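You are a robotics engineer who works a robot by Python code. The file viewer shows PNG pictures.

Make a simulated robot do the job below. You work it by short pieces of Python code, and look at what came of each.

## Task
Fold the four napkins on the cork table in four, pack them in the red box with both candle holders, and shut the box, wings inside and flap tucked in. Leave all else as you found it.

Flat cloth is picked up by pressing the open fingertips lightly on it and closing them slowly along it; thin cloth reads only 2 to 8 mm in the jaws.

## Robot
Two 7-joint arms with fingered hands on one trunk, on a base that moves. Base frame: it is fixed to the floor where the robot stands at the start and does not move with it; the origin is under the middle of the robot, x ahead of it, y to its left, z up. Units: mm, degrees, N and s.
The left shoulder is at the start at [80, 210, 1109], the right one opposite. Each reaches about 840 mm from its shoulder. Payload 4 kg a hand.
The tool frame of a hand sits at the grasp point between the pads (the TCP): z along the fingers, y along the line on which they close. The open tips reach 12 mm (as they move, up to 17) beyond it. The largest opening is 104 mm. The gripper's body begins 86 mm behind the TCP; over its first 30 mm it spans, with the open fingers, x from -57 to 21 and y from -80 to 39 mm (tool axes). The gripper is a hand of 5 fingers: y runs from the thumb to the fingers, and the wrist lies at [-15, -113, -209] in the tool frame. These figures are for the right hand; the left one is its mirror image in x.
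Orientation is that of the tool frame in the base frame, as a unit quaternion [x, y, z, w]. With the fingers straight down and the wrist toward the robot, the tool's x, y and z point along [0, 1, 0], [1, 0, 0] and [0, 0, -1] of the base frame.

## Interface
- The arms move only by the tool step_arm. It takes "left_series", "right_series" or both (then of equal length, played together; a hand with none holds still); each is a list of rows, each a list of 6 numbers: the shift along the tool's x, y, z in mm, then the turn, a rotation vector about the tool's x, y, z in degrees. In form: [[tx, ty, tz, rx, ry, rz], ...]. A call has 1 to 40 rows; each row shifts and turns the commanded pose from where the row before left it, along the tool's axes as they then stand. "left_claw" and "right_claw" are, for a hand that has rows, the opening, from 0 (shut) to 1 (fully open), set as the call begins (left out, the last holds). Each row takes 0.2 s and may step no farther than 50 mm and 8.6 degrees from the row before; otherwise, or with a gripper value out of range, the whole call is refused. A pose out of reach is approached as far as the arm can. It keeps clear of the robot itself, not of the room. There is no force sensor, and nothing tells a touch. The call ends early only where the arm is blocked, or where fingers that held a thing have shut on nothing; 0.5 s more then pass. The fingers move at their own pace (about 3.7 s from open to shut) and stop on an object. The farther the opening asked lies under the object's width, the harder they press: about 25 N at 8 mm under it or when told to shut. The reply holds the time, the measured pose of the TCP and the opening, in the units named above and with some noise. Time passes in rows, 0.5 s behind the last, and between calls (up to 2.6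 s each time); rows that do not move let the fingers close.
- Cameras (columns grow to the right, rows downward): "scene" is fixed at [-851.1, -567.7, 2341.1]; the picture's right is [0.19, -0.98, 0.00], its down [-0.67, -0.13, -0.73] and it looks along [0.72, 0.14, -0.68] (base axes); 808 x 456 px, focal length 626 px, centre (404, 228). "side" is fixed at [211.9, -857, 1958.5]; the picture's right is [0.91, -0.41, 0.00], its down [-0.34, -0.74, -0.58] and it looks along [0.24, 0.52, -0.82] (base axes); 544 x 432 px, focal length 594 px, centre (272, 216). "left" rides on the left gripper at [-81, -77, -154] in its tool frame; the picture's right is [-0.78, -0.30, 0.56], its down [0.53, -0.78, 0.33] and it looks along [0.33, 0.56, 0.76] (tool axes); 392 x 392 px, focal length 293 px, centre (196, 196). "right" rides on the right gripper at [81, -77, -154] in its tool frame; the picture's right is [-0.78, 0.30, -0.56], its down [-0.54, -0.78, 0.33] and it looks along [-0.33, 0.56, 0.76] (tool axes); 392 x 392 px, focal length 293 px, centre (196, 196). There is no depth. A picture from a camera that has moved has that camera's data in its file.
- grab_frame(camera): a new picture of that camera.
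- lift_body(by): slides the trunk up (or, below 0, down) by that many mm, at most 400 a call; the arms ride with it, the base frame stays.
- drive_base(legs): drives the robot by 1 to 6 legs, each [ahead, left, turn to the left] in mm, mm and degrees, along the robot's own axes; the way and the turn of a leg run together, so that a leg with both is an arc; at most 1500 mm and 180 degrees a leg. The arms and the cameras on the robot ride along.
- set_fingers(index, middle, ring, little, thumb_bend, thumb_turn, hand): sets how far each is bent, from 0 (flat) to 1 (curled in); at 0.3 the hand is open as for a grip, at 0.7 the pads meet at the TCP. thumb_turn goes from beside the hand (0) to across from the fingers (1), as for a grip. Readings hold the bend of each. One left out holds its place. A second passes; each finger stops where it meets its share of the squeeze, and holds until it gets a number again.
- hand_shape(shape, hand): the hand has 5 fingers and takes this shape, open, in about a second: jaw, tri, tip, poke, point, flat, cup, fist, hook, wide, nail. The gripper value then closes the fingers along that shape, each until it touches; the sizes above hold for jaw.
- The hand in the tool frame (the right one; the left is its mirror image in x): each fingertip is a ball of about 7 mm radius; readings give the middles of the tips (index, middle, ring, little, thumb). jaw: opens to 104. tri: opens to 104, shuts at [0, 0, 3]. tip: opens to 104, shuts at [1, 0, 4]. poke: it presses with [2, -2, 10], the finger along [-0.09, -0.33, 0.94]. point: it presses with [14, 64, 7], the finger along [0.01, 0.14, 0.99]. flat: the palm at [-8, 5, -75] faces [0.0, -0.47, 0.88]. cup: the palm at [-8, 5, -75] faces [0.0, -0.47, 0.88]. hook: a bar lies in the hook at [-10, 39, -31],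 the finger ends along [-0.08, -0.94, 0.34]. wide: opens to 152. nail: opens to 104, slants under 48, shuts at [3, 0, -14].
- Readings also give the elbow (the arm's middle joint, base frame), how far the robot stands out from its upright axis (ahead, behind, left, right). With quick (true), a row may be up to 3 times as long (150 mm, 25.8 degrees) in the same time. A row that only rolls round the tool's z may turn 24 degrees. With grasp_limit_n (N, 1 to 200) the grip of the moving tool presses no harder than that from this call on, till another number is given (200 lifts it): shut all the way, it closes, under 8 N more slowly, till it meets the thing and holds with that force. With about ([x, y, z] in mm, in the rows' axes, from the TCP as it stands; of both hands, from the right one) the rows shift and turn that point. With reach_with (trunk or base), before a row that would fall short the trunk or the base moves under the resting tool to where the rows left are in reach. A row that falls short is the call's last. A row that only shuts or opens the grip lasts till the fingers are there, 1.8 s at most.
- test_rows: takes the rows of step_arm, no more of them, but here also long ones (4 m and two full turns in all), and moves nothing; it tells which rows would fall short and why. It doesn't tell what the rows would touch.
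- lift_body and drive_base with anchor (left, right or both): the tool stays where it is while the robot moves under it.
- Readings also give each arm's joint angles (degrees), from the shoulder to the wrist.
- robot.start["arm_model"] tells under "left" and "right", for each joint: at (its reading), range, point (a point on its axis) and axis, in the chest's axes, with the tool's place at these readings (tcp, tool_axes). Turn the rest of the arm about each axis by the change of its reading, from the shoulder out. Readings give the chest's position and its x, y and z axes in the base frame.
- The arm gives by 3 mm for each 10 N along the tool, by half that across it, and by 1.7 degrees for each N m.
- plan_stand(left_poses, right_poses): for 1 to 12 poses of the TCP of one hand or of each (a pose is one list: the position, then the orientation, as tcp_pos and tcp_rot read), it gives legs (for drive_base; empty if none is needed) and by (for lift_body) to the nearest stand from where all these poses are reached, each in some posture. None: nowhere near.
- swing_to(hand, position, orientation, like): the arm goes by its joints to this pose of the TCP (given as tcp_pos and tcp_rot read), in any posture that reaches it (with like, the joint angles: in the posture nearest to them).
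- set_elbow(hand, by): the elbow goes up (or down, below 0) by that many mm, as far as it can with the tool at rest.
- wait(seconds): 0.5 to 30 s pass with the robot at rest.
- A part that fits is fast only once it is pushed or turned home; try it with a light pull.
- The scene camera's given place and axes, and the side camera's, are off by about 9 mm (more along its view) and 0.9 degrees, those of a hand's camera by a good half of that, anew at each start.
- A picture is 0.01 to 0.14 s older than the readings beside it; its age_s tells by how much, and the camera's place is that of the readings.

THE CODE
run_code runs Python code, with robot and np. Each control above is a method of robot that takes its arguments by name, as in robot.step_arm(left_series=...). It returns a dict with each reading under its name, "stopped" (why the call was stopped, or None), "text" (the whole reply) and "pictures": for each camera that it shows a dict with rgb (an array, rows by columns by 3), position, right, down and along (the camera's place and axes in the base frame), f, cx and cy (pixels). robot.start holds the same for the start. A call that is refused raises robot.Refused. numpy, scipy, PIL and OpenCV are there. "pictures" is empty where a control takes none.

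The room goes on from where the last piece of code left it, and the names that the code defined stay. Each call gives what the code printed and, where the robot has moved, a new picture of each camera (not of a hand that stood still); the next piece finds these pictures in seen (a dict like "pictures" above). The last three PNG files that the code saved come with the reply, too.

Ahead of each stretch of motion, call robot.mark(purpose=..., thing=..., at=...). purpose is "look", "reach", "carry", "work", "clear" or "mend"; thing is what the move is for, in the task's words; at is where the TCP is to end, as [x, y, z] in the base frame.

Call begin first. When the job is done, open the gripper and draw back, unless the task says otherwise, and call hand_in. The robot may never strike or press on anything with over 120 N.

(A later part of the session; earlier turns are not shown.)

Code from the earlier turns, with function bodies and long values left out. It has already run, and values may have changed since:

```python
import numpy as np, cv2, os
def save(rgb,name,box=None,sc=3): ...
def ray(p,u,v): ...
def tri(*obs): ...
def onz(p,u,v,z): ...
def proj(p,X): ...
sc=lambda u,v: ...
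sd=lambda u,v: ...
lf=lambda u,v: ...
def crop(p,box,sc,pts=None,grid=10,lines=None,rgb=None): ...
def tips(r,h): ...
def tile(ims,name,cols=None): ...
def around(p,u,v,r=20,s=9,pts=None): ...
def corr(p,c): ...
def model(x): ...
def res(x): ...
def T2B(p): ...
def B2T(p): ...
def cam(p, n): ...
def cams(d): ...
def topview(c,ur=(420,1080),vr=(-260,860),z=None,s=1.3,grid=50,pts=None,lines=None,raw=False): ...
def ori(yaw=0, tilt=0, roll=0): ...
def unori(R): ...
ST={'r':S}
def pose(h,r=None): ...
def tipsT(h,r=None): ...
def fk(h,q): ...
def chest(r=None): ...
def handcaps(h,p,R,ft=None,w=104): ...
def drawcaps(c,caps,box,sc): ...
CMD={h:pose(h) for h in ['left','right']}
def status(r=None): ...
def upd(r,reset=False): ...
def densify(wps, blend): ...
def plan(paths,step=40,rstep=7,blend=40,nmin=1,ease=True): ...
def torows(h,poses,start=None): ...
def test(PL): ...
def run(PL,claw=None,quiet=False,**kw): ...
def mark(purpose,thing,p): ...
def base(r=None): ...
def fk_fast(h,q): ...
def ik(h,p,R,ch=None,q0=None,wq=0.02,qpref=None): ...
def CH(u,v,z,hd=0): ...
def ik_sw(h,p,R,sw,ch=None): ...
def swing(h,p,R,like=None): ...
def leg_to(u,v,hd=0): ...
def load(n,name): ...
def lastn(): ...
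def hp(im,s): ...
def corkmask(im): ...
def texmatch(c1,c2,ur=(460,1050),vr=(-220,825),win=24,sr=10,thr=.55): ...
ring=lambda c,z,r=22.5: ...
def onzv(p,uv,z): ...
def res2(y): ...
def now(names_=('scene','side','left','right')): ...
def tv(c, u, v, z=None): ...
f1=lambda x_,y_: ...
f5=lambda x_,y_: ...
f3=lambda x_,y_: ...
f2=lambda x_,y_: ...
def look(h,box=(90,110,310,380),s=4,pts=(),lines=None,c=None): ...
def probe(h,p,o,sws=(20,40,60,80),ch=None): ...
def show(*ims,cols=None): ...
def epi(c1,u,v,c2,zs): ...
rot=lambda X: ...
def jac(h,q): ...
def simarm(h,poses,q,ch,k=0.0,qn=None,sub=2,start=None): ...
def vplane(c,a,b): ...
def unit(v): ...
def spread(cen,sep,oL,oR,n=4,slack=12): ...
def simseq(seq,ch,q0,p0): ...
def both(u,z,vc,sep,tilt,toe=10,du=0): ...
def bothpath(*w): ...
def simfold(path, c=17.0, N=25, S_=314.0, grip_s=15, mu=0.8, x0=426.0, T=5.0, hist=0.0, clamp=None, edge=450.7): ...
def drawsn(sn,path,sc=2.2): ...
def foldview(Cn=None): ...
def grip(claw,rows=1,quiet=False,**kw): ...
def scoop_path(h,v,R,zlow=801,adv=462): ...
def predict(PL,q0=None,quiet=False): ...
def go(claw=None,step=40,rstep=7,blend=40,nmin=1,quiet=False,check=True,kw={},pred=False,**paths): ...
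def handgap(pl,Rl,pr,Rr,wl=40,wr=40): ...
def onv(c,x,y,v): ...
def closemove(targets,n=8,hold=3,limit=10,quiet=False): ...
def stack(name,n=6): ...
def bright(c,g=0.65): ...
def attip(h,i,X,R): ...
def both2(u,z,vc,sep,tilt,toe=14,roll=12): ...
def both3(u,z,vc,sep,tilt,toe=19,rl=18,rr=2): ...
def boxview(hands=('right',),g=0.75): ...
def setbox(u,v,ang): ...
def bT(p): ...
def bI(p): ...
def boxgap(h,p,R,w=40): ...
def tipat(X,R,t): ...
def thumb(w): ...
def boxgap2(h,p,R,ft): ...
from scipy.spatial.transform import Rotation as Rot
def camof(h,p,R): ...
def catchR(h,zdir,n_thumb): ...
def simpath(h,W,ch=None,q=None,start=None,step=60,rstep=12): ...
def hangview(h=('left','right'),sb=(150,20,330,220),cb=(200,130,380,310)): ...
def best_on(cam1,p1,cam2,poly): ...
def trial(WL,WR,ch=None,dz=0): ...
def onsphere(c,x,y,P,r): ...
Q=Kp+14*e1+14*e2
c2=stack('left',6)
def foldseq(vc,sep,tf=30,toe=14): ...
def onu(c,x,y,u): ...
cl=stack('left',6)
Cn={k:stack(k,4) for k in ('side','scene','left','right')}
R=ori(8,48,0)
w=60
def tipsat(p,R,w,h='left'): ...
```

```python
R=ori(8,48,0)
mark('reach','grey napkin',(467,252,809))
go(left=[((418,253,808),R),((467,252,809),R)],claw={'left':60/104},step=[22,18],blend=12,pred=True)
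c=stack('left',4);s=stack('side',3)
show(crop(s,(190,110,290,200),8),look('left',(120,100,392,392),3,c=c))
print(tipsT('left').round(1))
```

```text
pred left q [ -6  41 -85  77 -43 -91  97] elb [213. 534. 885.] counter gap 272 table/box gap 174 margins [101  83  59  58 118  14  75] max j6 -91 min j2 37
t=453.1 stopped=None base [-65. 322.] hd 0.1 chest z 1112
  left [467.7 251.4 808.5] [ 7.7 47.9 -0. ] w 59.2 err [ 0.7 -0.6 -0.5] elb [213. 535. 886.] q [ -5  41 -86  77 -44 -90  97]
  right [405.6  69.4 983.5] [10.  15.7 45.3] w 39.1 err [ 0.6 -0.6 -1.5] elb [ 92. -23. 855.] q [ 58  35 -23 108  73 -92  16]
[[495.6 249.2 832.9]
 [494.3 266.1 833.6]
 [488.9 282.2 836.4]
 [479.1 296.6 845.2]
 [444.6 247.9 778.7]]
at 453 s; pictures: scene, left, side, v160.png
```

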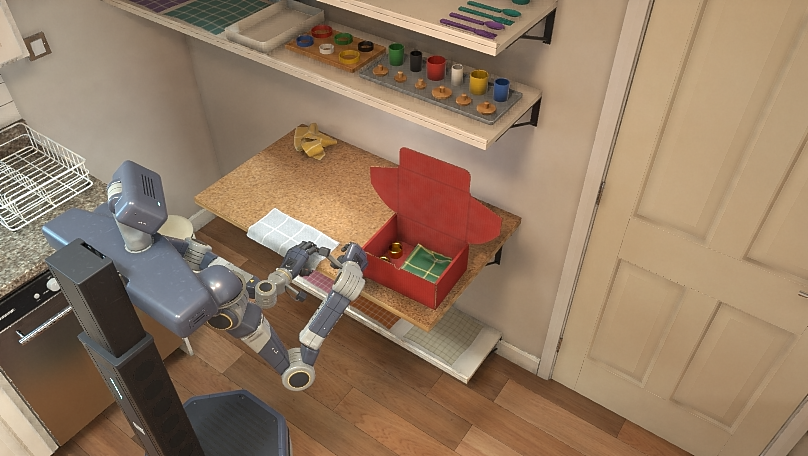

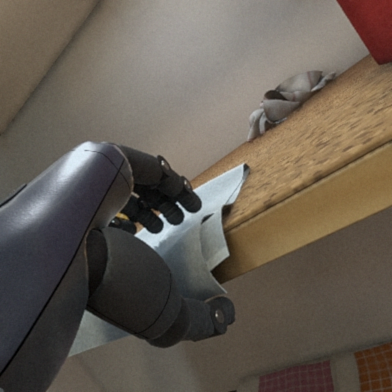

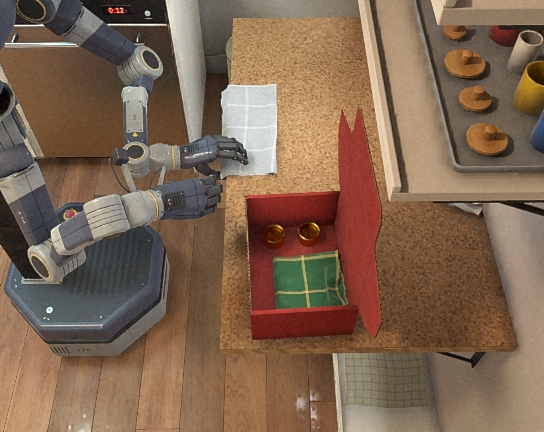

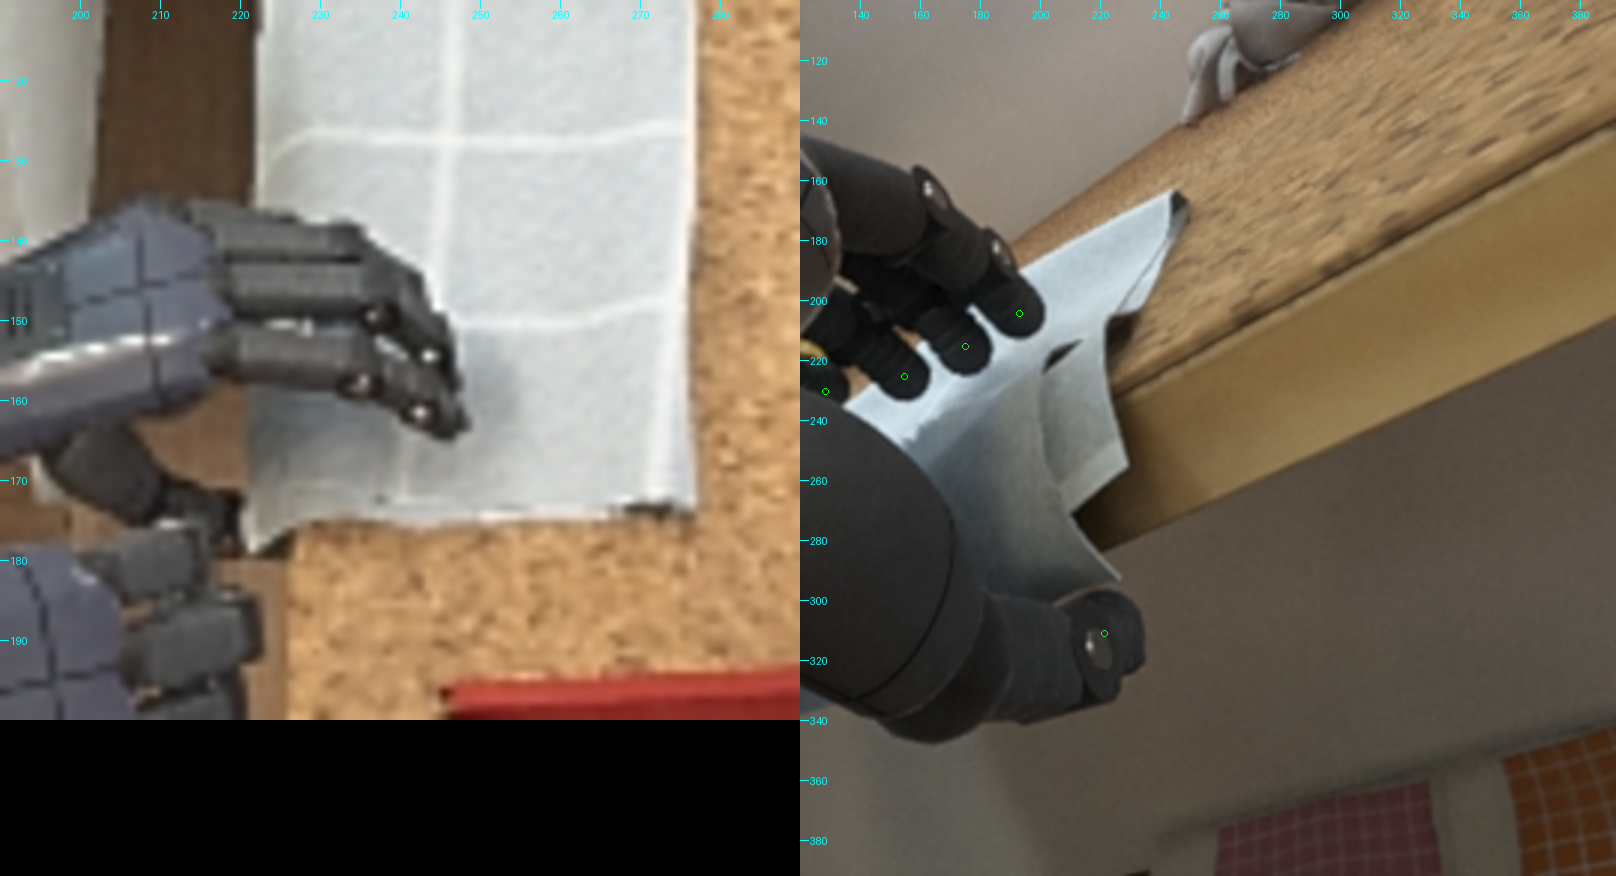

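```python
for v in (226,232,237,242,248):
    print(v,onv(c,226.7,293,v).round(1),onv(c,229.3,255,v).round(1))
print(tri([(c,229.3,255),(s,221.6,179)]) if True else '')
c2=stack('left',8)
show(look('left',(160,230,260,350),9,c=bright(c2,0.6)),crop(stack('right',4),(0,0,392,392),2.6))
```

```text
226 [428.  226.  796.6] [452.7 226.  803.8]
232 [436.8 232.  791.9] [463.4 232.  799.6]
237 [444.1 237.  788.1] [472.3 237.  796.2]
242 [451.4 242.  784.2] [481.2 242.  792.8]
248 [460.2 248.  779.5] [491.9 248.  788.7]
Traceback (most recent call last):
  File "code228", line 3, in <module>
    print(tri([(c,229.3,255),(s,221.6,179)]) if True else '')
          ~~~^^^^^^^^^^^^^^^^^^^^^^^^^^^^^^^
  File "code2", line 7, in tri
    for p,u,v in obs:
        ^^^^^
ValueError: not enough values to unpack (expected 3, got 2)
at 453 s; pictures: none, as the robot has not moved
```

```python
print(tri((c,229.3,255),(s,221.6,179)), tri((c,229.3,255),(cl,265.5,217.5)))
print(tri((c,226.7,293),(cl,259,250.5)))
c2=stack('left',8)
show(look('left',(160,230,260,350),8,c=bright(c2,0.6)),crop(bright(stack('right',4),0.7),(0,0,392,392),2.6))
```

```text
(array([437.6, 217.3, 809.4]), [0.3, 0.3]) (array([437.2, 217.4, 809.6]), [0.1, 0.1])
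(array([455.2, 245.7, 779.7]), [2.2, 2.2])
at 453 s; pictures: v161.png
```

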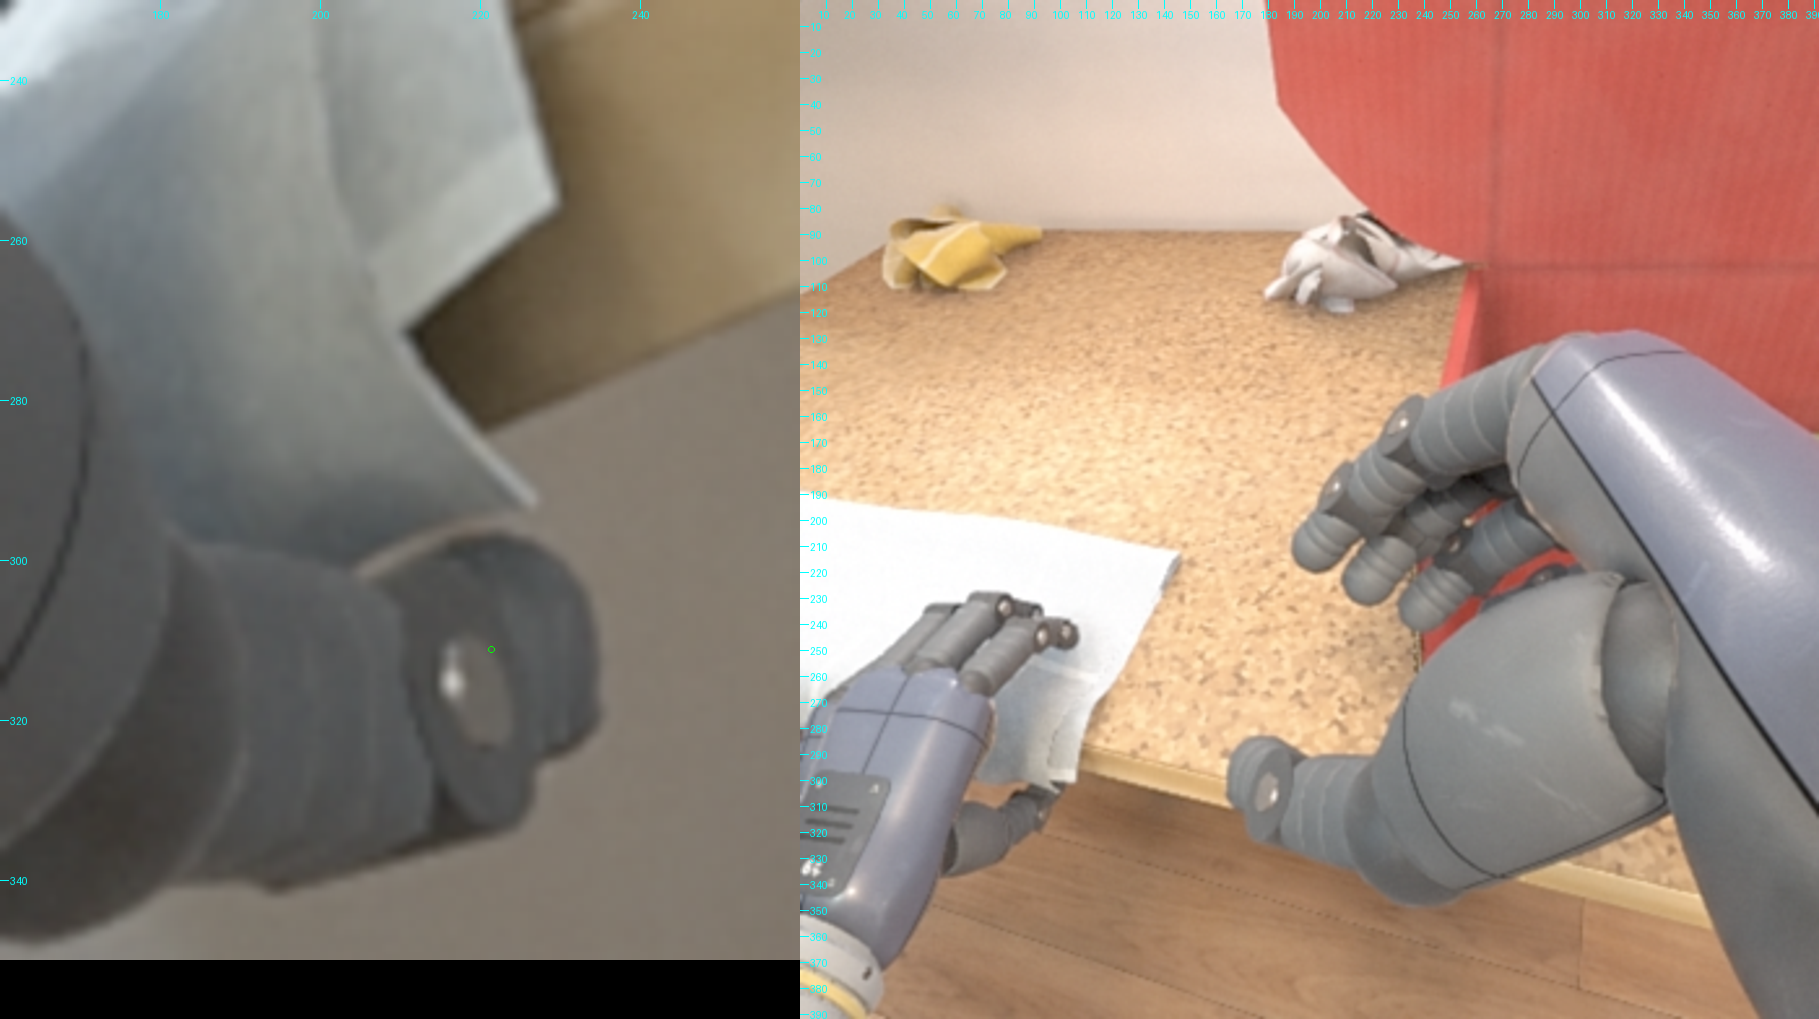

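```python
cr=stack('right',8)
show(crop(bright(cr,0.9),(55,255,135,335),12,pts=[tipsT('left')[4],(437.4,217.3,809.5)]+[onv(c,226.7,293,v) for v in (222,226,232,237,242)],grid=5))
```

```text
at 453 s; pictures: v162.png
```

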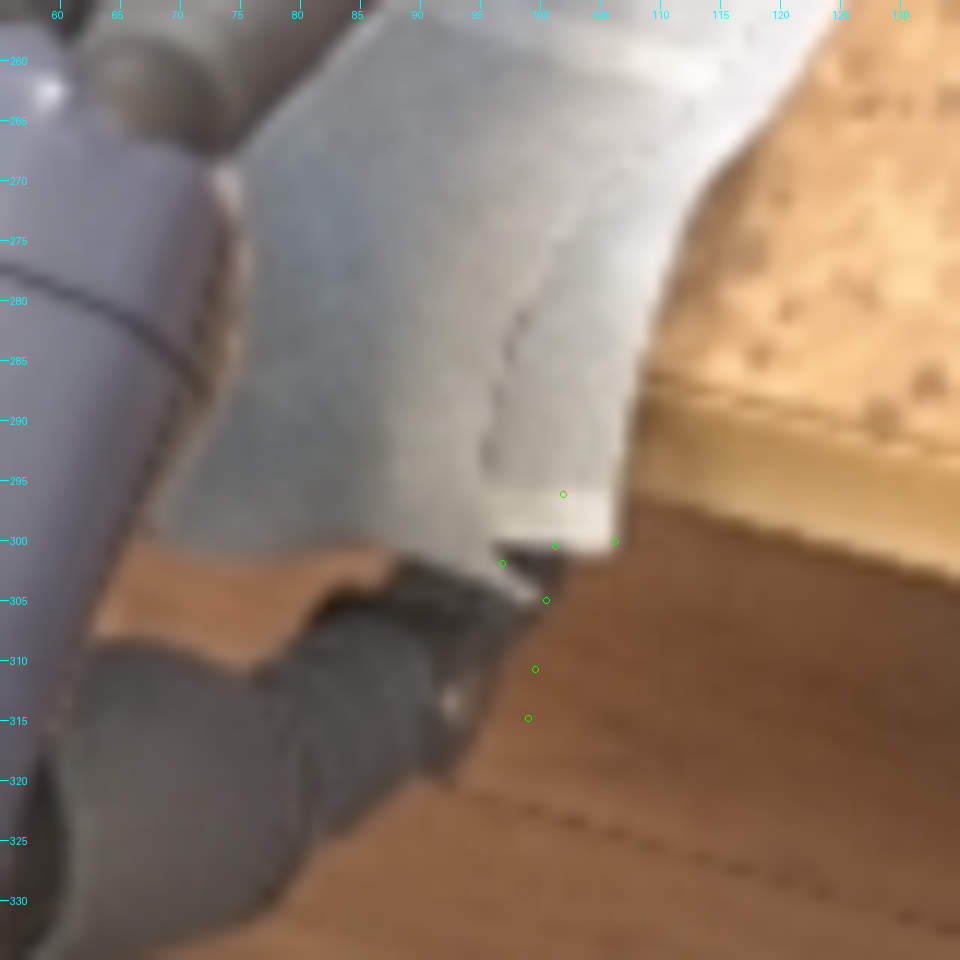

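```python
mark('reach','grey napkin',(445,252,830))
R=CMD['left'][1]
ps=[(463,252,811),(459.5,252,813)]+[tuple(np.array((459.5,252,813))+(np.array((445,252,830))-np.array((459.5,252,813)))*k/8) for k in range(1,9)]+[(445,252,830)]*3
run({'left':[(np.array(p,float),R) for p in ps]},{'left':0},grasp_limit_n=10)
c=stack('left',4);cr=stack('right',4)
show(look('left',(150,190,290,330),6.5,c=bright(c,0.8)),crop(bright(cr,0.9),(40,220,160,340),7.5,grid=10))
```

```text
t=455.9 stopped=None base [-65. 322.] hd 0.1 chest z 1112
  left [445.3 251.5 830.8] [ 7.6 48.1 -0. ] w 0.0 err [ 0.3 -0.5  0.8] elb [211. 537. 883.] q [ -5  41 -86  83 -44 -95  93]
  right [405.6  69.5 983.5] [10.  15.7 45.3] w 39.1 err [ 0.6 -0.5 -1.5] elb [ 92. -23. 855.] q [ 58  35 -23 108  73 -92  16]
at 456 s; pictures: scene, left, side, v163.png
```

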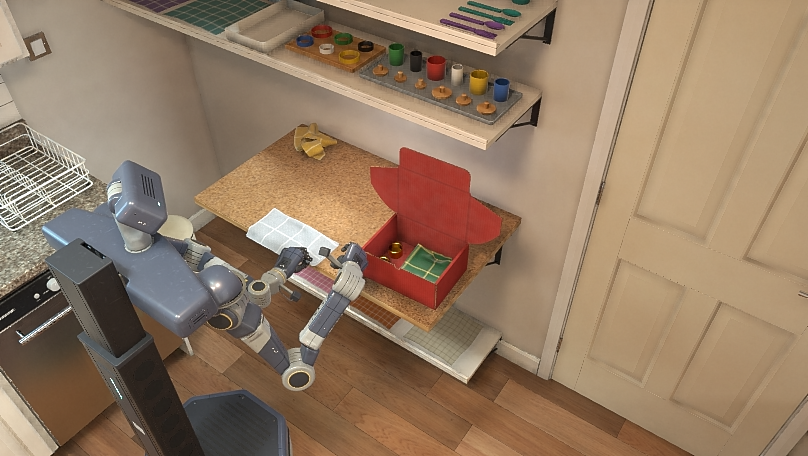

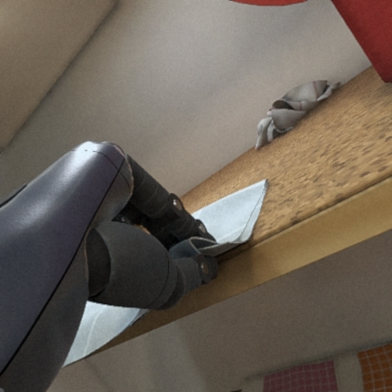

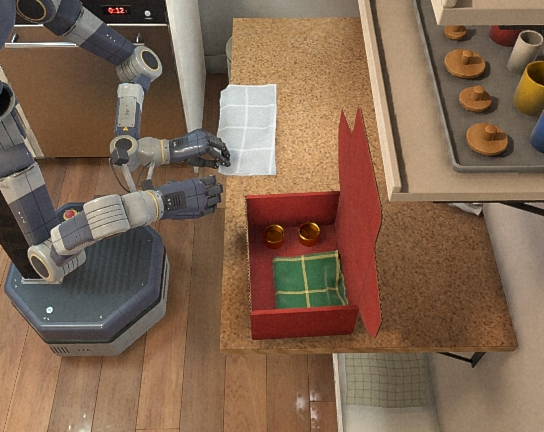

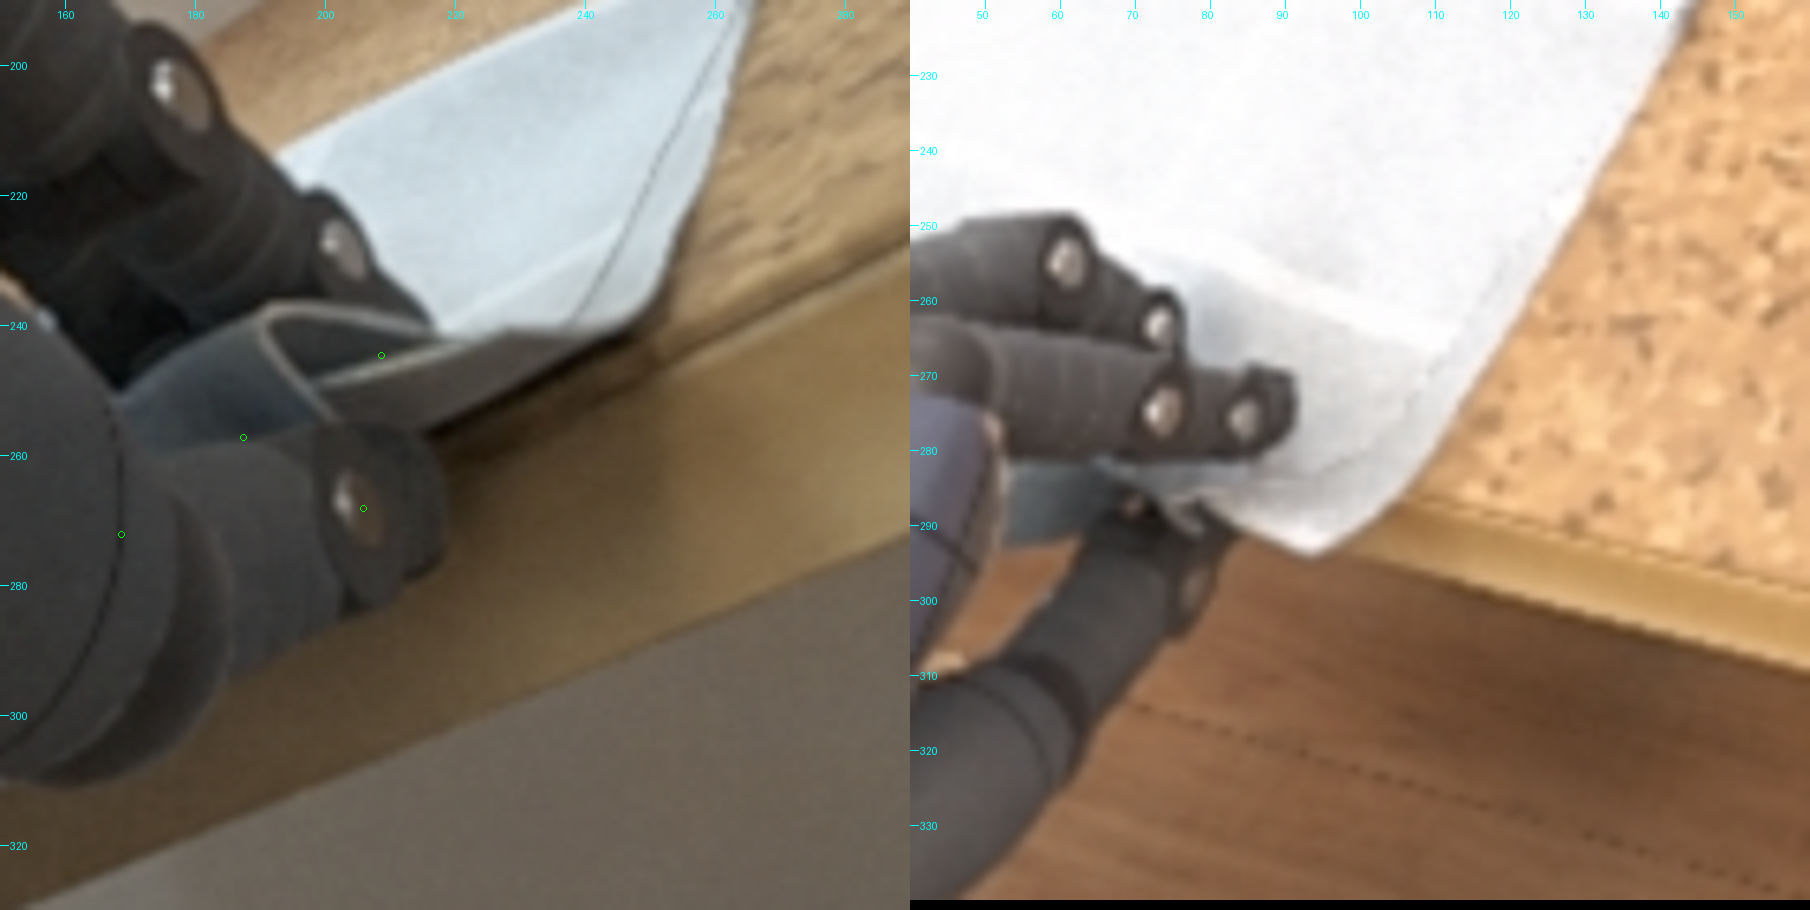

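```python
mark('work','grey napkin',(470,340,1060))
go(left=[((450,262,875),ori(3,42,0)),((460,285,945),ori(-7,32,0))],step=[25,32],pred=True)
Cn=hangview(h=('left','right'),sb=(170,40,330,200),cb=(220,170,370,300))
```

```text
pred left q [ 10  52 -71 108  -9 -88  62] elb [243. 591. 923.] counter gap 217 table/box gap 160 margins [ 97  72  62  39 122  21  82] max j6 -88 min j2 41
t=457.7 stopped=None base [-65. 322.] hd 0.1 chest z 1111
  left [460.2 284.9 945.2] [-7.1 31.9 -0.1] w 0.0 err [ 0.2 -0.1  0.2] elb [245. 594. 927.] q [ 10  53 -72 108  -8 -88  62]
  right [405.6  69.5 983.5] [10.1 15.9 45.4] w 39.1 err [ 0.6 -0.5 -1.5] elb [ 92. -24. 855.] q [ 58  35 -23 108  73 -92  17]
at 458 s; pictures: scene, left, side, v164.png
```

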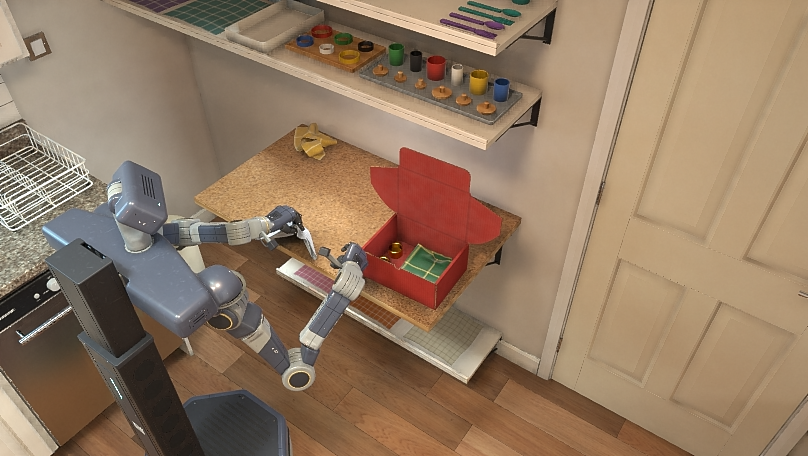

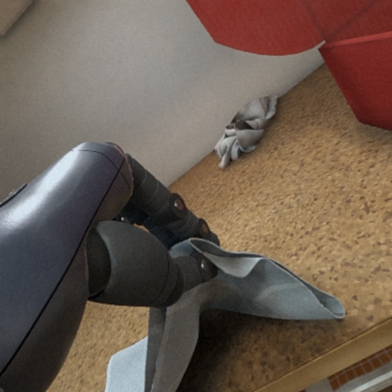

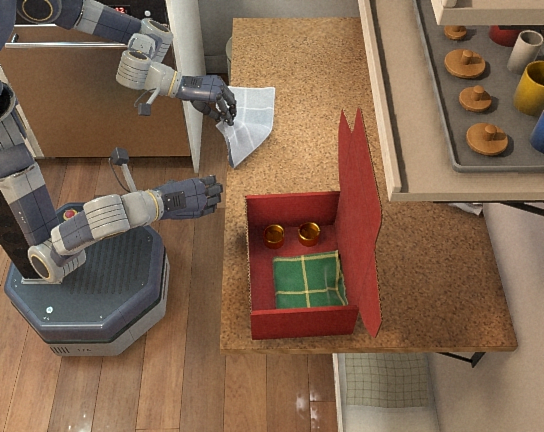

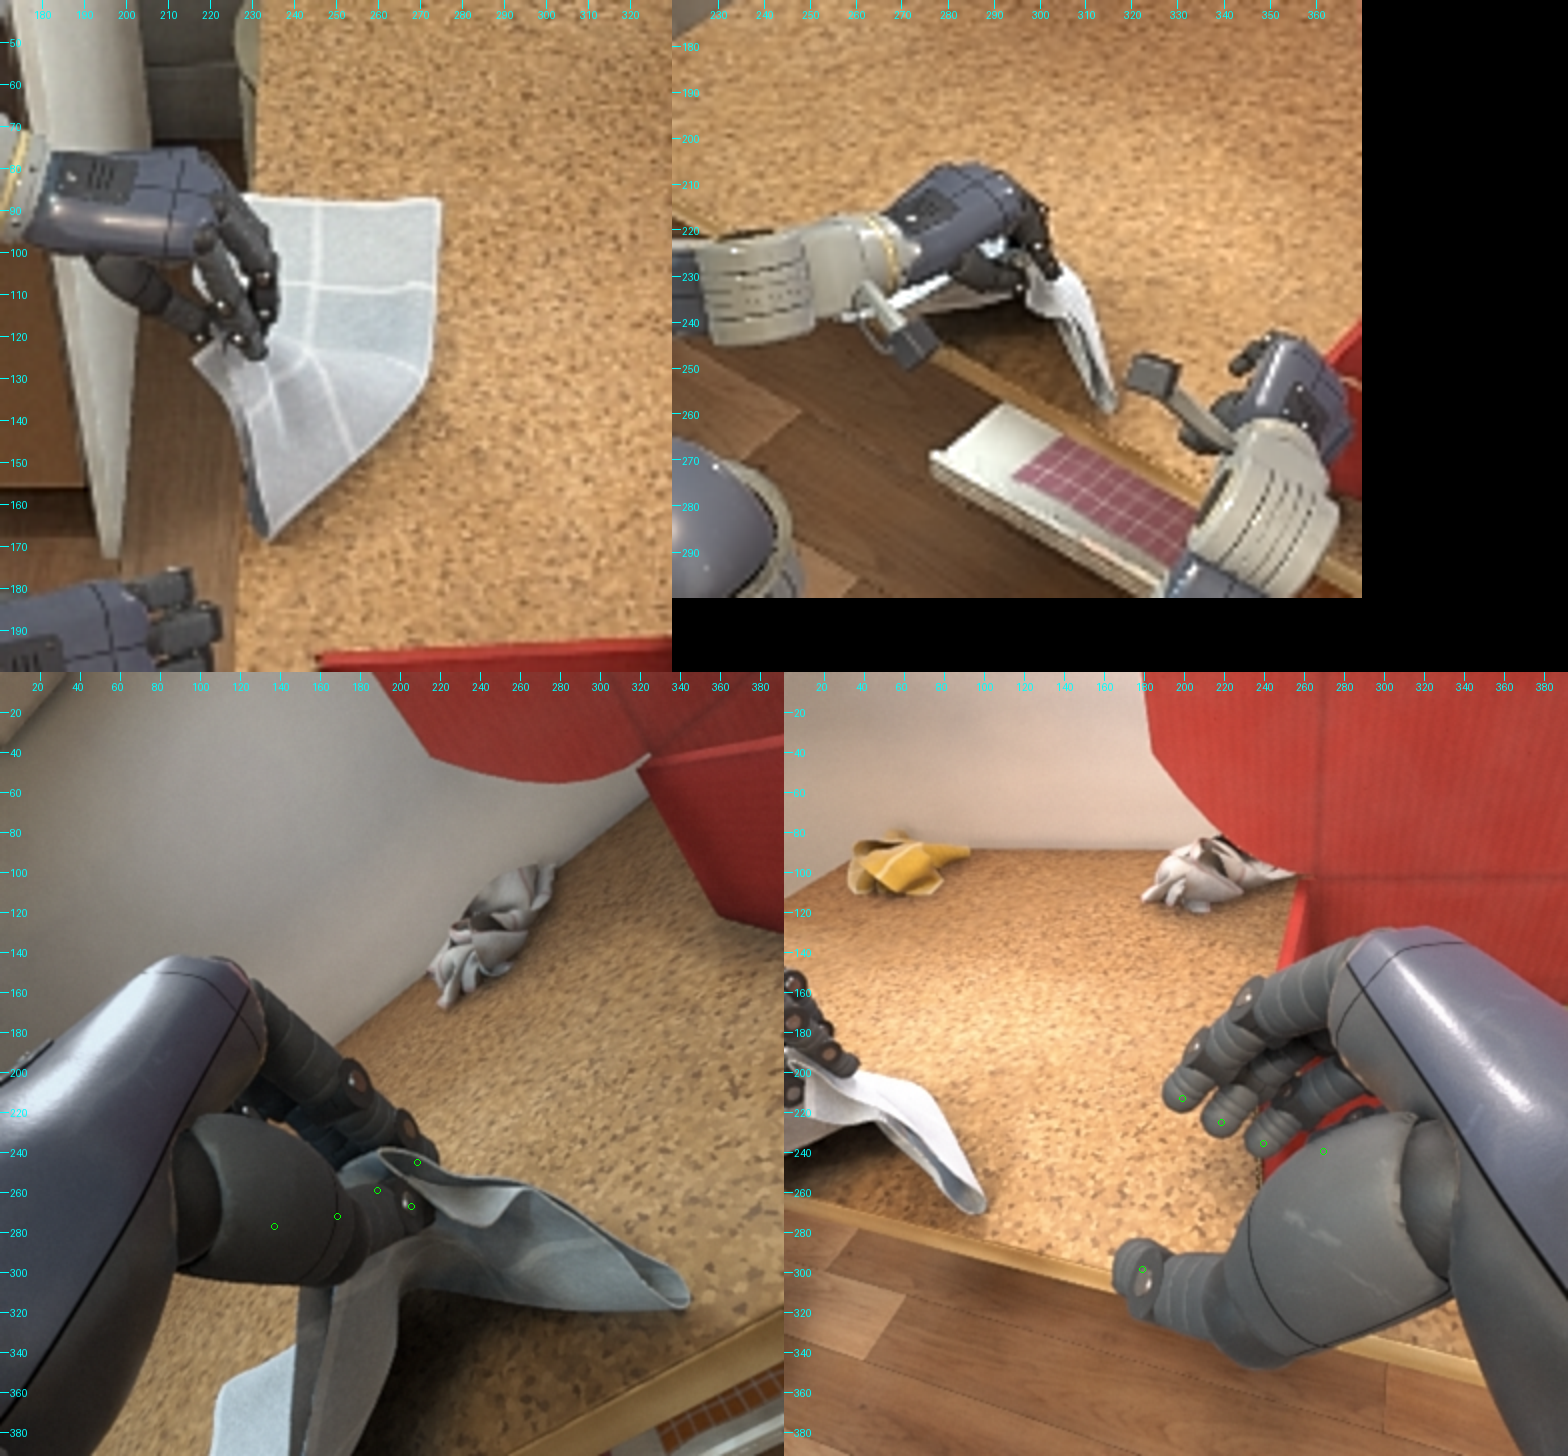

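```python
mark('work','grey napkin',(470,340,1060))
print(handgap((470,340,1060),ori(-20,20,0),(405,185,965),ori(8,20,57),0,38))
go(left=[((470,340,1060),ori(-20,20,0))],right=[((405,185,965),ori(8,20,57))],step=32,pred=True)
Cn=hangview(h=('left','right'),sb=(170,20,330,180),cb=(220,150,370,280))
```

```text
(157, 1, 1)
 pred left q [ 16  72 -48 105  34 -94  37] elb [ 282.  626. 1005.] counter gap 200 table/box gap 158 margins [ 91  52  77  37 130  21 112] max j6 -88 min j2 55
 pred right q [ 49  15 -30 121  58 -76  27] elb [ 48.  62. 817.] counter gap 746 table/box gap 288 margins [ 50  81 117  26  92  24 145] max j6 -76 min j2 15
t=460.1 stopped=None base [-65. 322.] hd 0.1 chest z 1112
  left [ 469.6  340.1 1060.2] [-20.1  20.   -0.1] w 0.0 err [-0.4  0.1  0.2] elb [ 280.  625. 1004.] q [ 16  72 -47 106  34 -94  37]
  right [405.3 184.  964. ] [ 7.9 19.7 57.1] w 39.1 err [ 0.3 -1.  -1. ] elb [ 48.  63. 817.] q [ 48  15 -29 121  59 -76  27]
at 460 s; pictures: scene, right, left, side, v165.png
```

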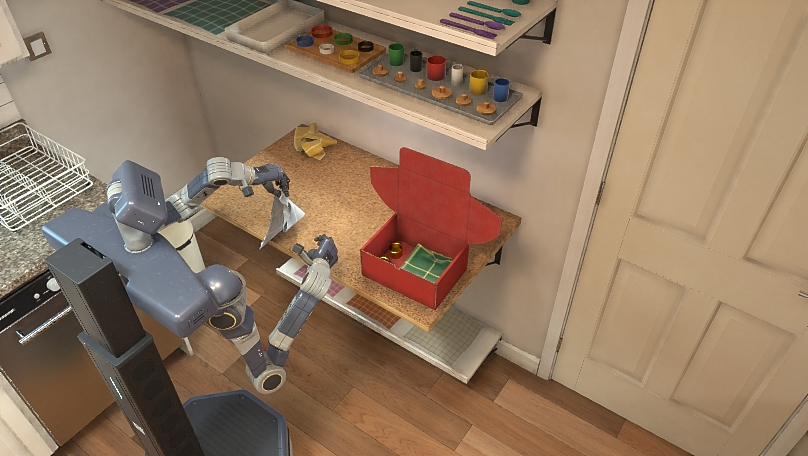

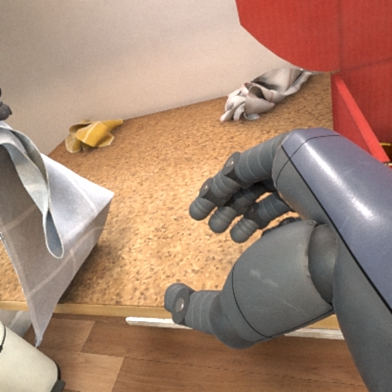

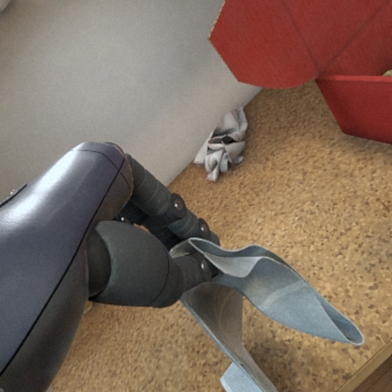

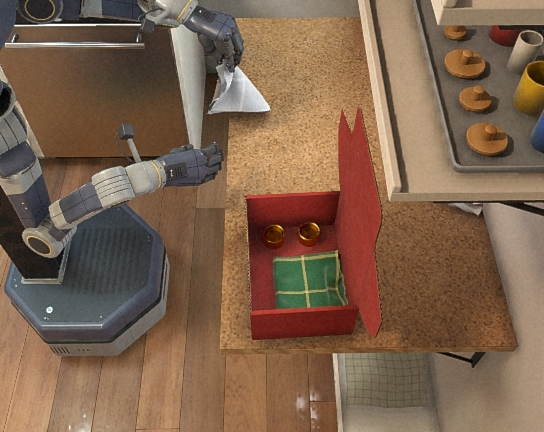

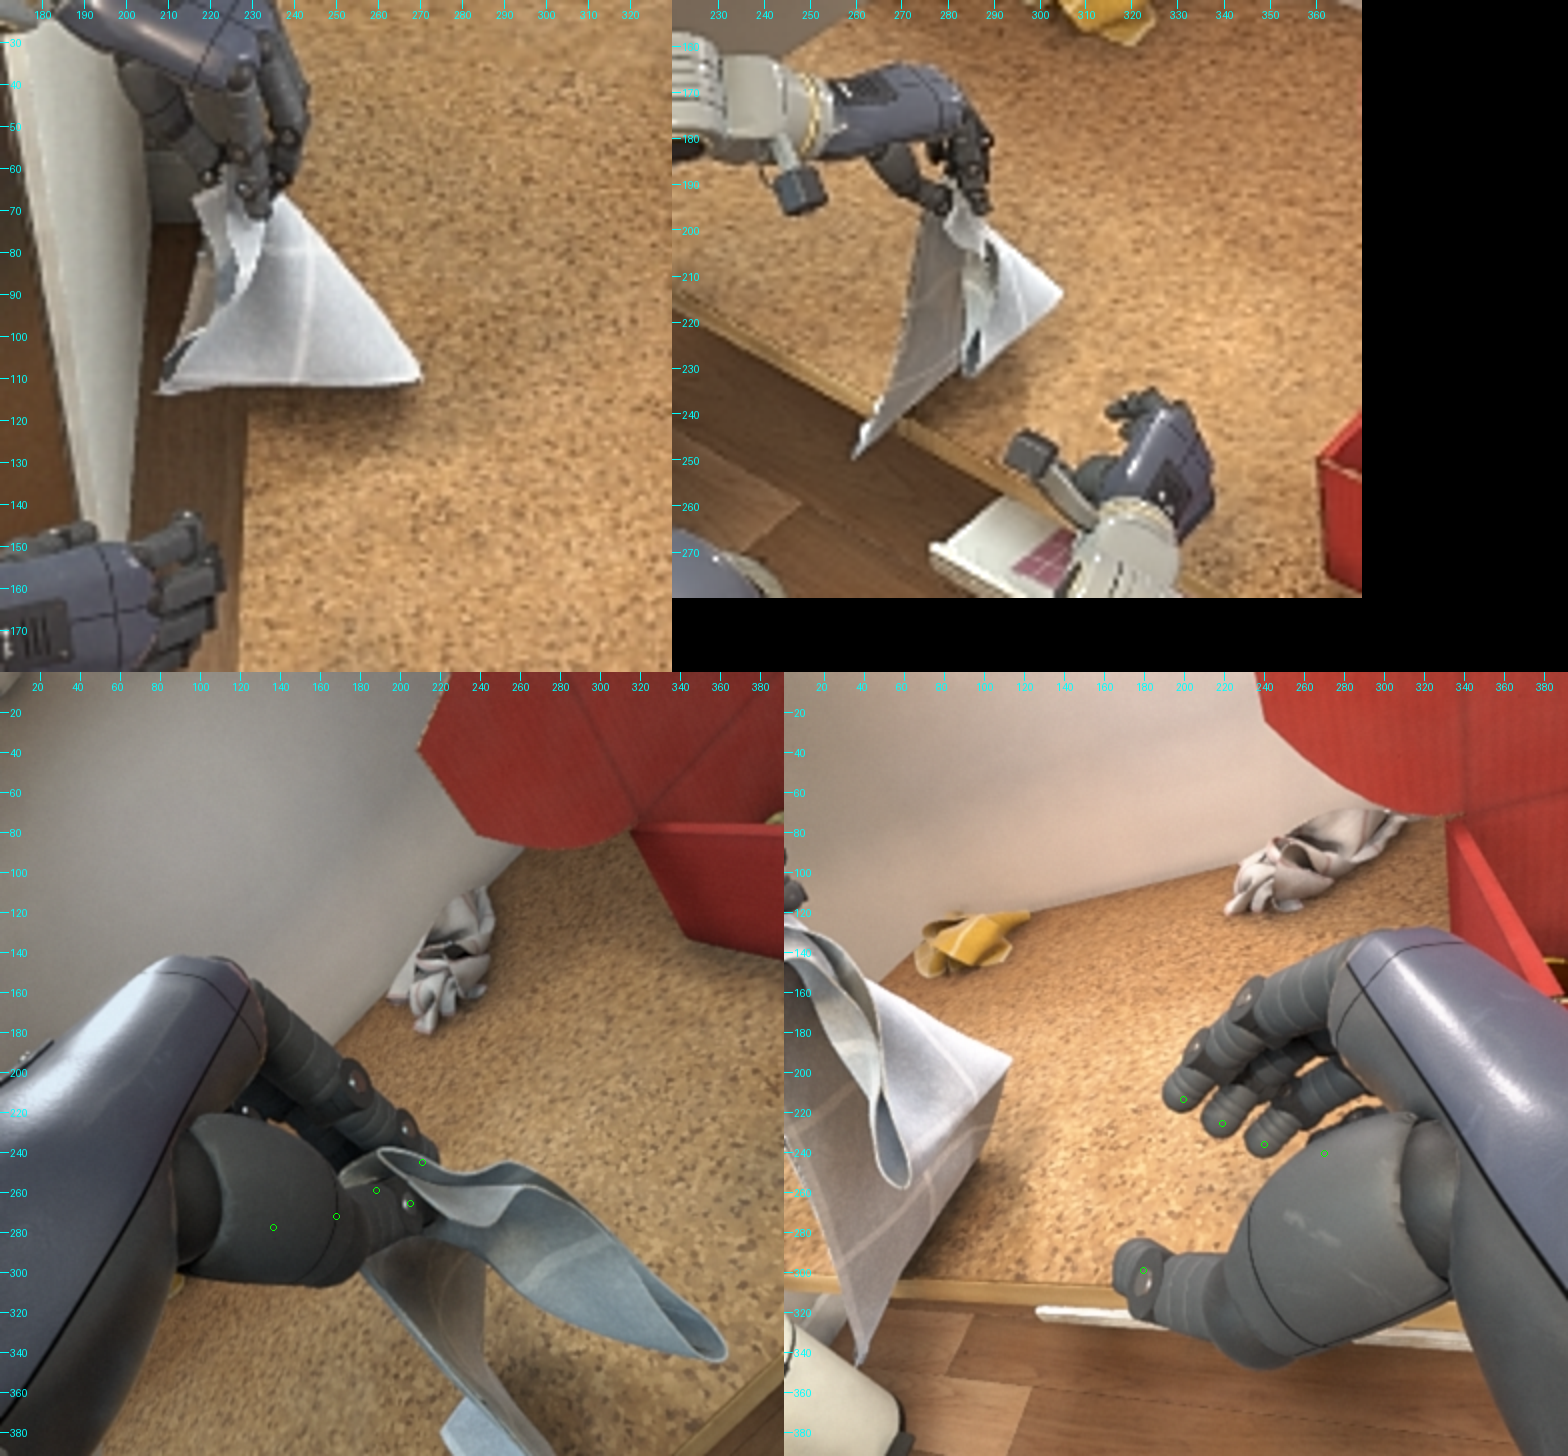

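```python
F,e=tri((Cn['left'],361,343),(Cn['right'],59,257),(Cn['side'],208.5,113.5),(Cn['scene'],284,232));print(F,e)
F2,e=tri((Cn['left'],361,343),(Cn['right'],59,257));print(F2,e)
K,e=tri((Cn['right'],114,192),(Cn['side'],270,110),(Cn['scene'],305,213.5));print(K,e)
NL,e=tri((Cn['right'],38,345),(Cn['scene'],259.5,250));print(NL,e)
P=pose('left')[0]
n=unit(np.cross(P-F2,K-F2));print(n,np.linalg.norm(P-F2),np.linalg.norm(K-F2))
show(crop(Cn['right'],(0,100,140,280),5,grid=10),crop(Cn['left'],(170,210,392,392),4.5,grid=20))
```

```text
[414.2 307.4 951.4] [1.1, 3.0, 5.4, 1.8]
[414.  308.3 954.2] [0.6, 0.6]
[557.5 354.5 906.9] [2.0, 0.8, 2.0]
[395.2 430.3 818.9] [1.7, 1.7]
[-0.34  0.94 -0.1 ] 123.859623040775 157.9999367088481
at 460 s; pictures: v166.png
```

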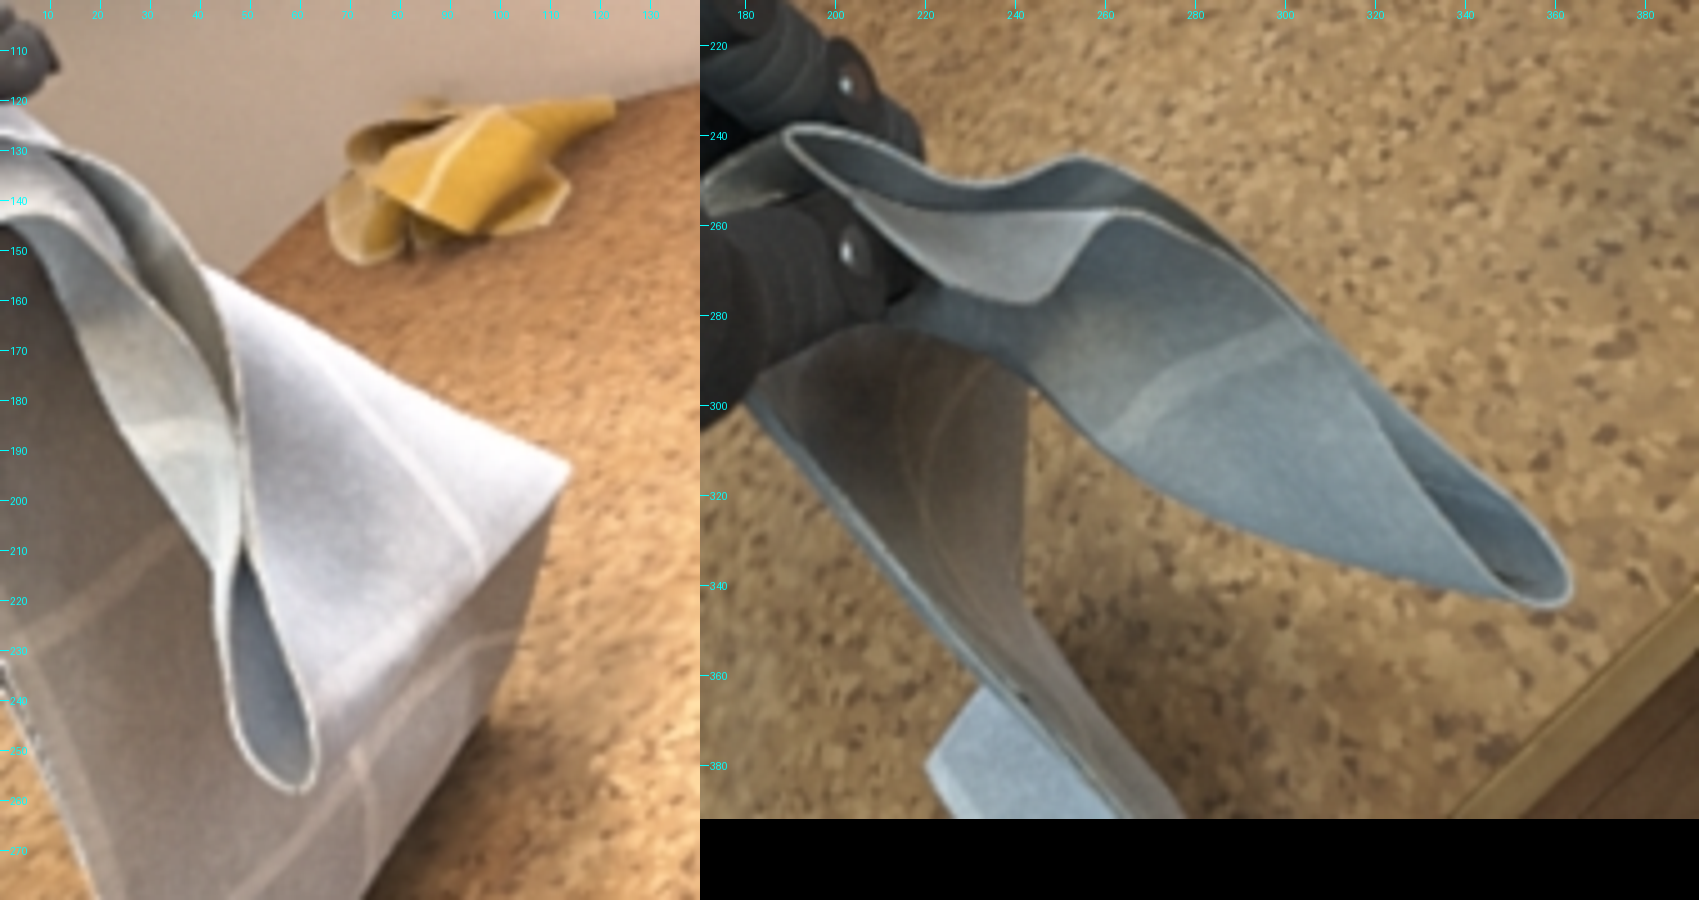

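```python
e1=unit(P-F2);e2=unit(K-F2)
for o in [(8,20,57),(6,24,57),(0,24,60),(0,28,65),(-5,28,65),(0,30,70),(-5,32,72)]:
    M=ori(*o).as_matrix();print(o,'x',M[:,0].round(2),'y',M[:,1].round(2),'z',M[:,2].round(2),'| edge',(M.T@e1).round(2),'fold',(M.T@e2).round(2))
```

```text
(8, 20, 57) x [-0.08  0.54  0.84] y [ 0.97 -0.15  0.19] z [ 0.23  0.83 -0.51] | edge [ 0.82  0.56 -0.12] fold [-0.16  0.78  0.6 ]
(6, 24, 57) x [-0.06  0.54  0.84] y [ 0.94 -0.24  0.22] z [ 0.32  0.8  -0.5 ] | edge [ 0.83  0.55 -0.07] fold [-0.14  0.72  0.68]
(0, 24, 60) x [0.   0.5  0.87] y [ 0.91 -0.35  0.2 ] z [ 0.41  0.79 -0.46] | edge [ 0.87  0.49 -0.  ] fold [-0.11  0.67  0.74]
(0, 28, 65) x [0.   0.42 0.91] y [ 0.88 -0.43  0.2 ] z [ 0.47  0.8  -0.37] | edge [0.88 0.46 0.1 ] fold [-0.15  0.62  0.77]
(-5, 28, 65) x [0.04 0.42 0.91] y [ 0.84 -0.5   0.2 ] z [ 0.54  0.76 -0.37] | edge [0.9  0.42 0.12] fold [-0.11  0.56  0.82]
(0, 30, 70) x [0.   0.34 0.94] y [ 0.87 -0.47  0.17] z [ 0.5   0.81 -0.3 ] | edge [0.89 0.41 0.18] fold [-0.18  0.6   0.78]
(-5, 32, 72) x [0.03 0.31 0.95] y [ 0.8  -0.58  0.16] z [ 0.6   0.76 -0.26] | edge [0.91 0.35 0.24] fold [-0.17  0.51  0.84]
at 460 s; pictures: none, as the robot has not moved
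```

```python
Pl=np.array((475,335,1062.));Rl=ori(0,20,0)
Fn=Pl+Rot.from_euler('z',20,degrees=True).apply(F2-P);print(Fn)
for o in [(-10,28,60),(-15,28,57),(-5,32,65),(-20,25,55)]:
    Rr=ori(*o);pc=Fn-Rr.apply([-14,0,-14]);pre=pc-Rr.apply([0,0,60])
    print(o,pc.round(0),pre.round(0),handgap(Pl,Rl,pc,Rr,0,38))
    q,Pp=simseq([('pre',dict(left=[(Pl,Rl)],right=[(pre,Rr)])),('catch',dict(right=[(pc,Rr)]))],chest(),{h:np.array(ST['r'][h+'_joints'] if h+'_joints' in ST['r'] else Q(h)) for h in ('left','right')},dict(CMD)) if False else (None,None)
    trial([(Pl,Rl)],[(pre,Rr),(pc,Rr)],chest())
print([k for k in ST['r'].keys()])
```

```text
[433.64 286.07 956.  ]
(-10, 28, 60) [443. 302. 962.] [407. 262. 988.] (77, 14, 1)
l q[   7   77  -53  100   20 -107   55] elb[ 302  584 1031] m8(j6) maxv606 | r q[ 20   9 -49 122 -18 -55  84] elb[ 44  88 814] m14(j4) maxv104
(-15, 28, 57) [445. 302. 961.] [406. 266. 990.] (71, 15, 17)
l q[   7   77  -53  100   20 -107   55] elb[ 302  584 1031] m8(j6) maxv606 | r q[ 16  13 -51 122 -28 -62  91] elb[ 63  85 817] m13(j4) maxv100
(-5, 32, 65) [442. 302. 964.] [407. 259. 985.] (76, 14, 1)
l q[   7   77  -53  100   20 -107   55] elb[ 302  584 1031] m8(j6) maxv606 | r q[ 27   5 -53 122 -15 -46  83] elb[ 20  94 812] m15(j4) maxv118
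(-20, 25, 55) [446. 301. 960.] [406. 268. 991.] (60, 15, 17)
l q[   7   77  -53  100   20 -107   55] elb[ 302  584 1031] m8(j6) maxv606 | r q[ 12  16 -51 121 -30 -70  93] elb[ 83  84 821] m12(j4) maxv92
['stopped', 'text', 'clock', 'left_tcp_pos', 'left_tcp_rot', 'left_grip_width', 'left_shape', 'left_bend', 'left_fingertips', 'left_joint angles', 'left_elbow', 'right_tcp_pos', 'right_tcp_rot', 'right_grip_width', 'right_shape', 'right_bend', 'right_fingertips', 'right_joint angles', 'right_elbow', "left joints allow a turn about the tool's z of", "right joints allow a turn about the tool's z of", 'trunk travel left (down, up)', 'robot x, y, heading', 'stands out', 'chest position', 'chest axes', 'pictures']
at 460 s; pictures: none, as the robot has not moved
```

```python
Pl=np.array((480,335,1062.));Rl=ori(0,20,0);Rr=ori(-8,26,58)
Fn=Pl+Rot.from_euler('z',20,degrees=True).apply(F2-P)
pc=Fn-Rr.apply([-14,0,-14]);pre=pc-Rr.apply([0,0,68]);print(pc,pre)
mark('reach','grey napkin',pc)
go(left=[(Pl,Rl)],right=[(pre,Rr)],claw={'right':38/104},step=25,rstep=5,pred=True)
Cn={k:stack(k,4) for k in ('side','left','right')}
show(crop(Cn['side'],(170,20,300,160),5.5),look('right',(40,100,300,360),3,c=Cn['right']),look('left',(150,150,392,392),3.2,c=Cn['left']))
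```

```text
[447.24 303.13 961.2 ] [410.5  255.95 993.59]
 pred left q [   7   77  -53   99   20 -106   54] elb [ 301.  584. 1031.] counter gap 208 table/box gap 178 margins [ 92  47  94  42 132   9 118] max j6 -95 min j2 72
 pred right q [ 27   8 -43 134   2 -64  66] elb [ 35.  89. 813.] counter gap 718 table/box gap 333 margins [ 60  74 104  13 109  41 106] max j6 -63 min j2 8
t=461.8 stopped=None base [-65. 322.] hd 0.1 chest z 1112
  left [ 479.7  334.8 1062.3] [ 0.1 20.  -0.1] w 0.0 err [-0.3 -0.2  0.3] elb [ 301.  583. 1032.] q [   7   77  -52  100   20 -107   55]
  right [411.2 255.1 993.2] [-8.4 25.5 58.3] w 37.8 err [ 0.7 -0.8 -0.4] elb [ 35.  89. 813.] q [ 26   8 -42 134   2 -64  66]
scaled 0.877
at 462 s; pictures: scene, right, left, side, v167.png
```

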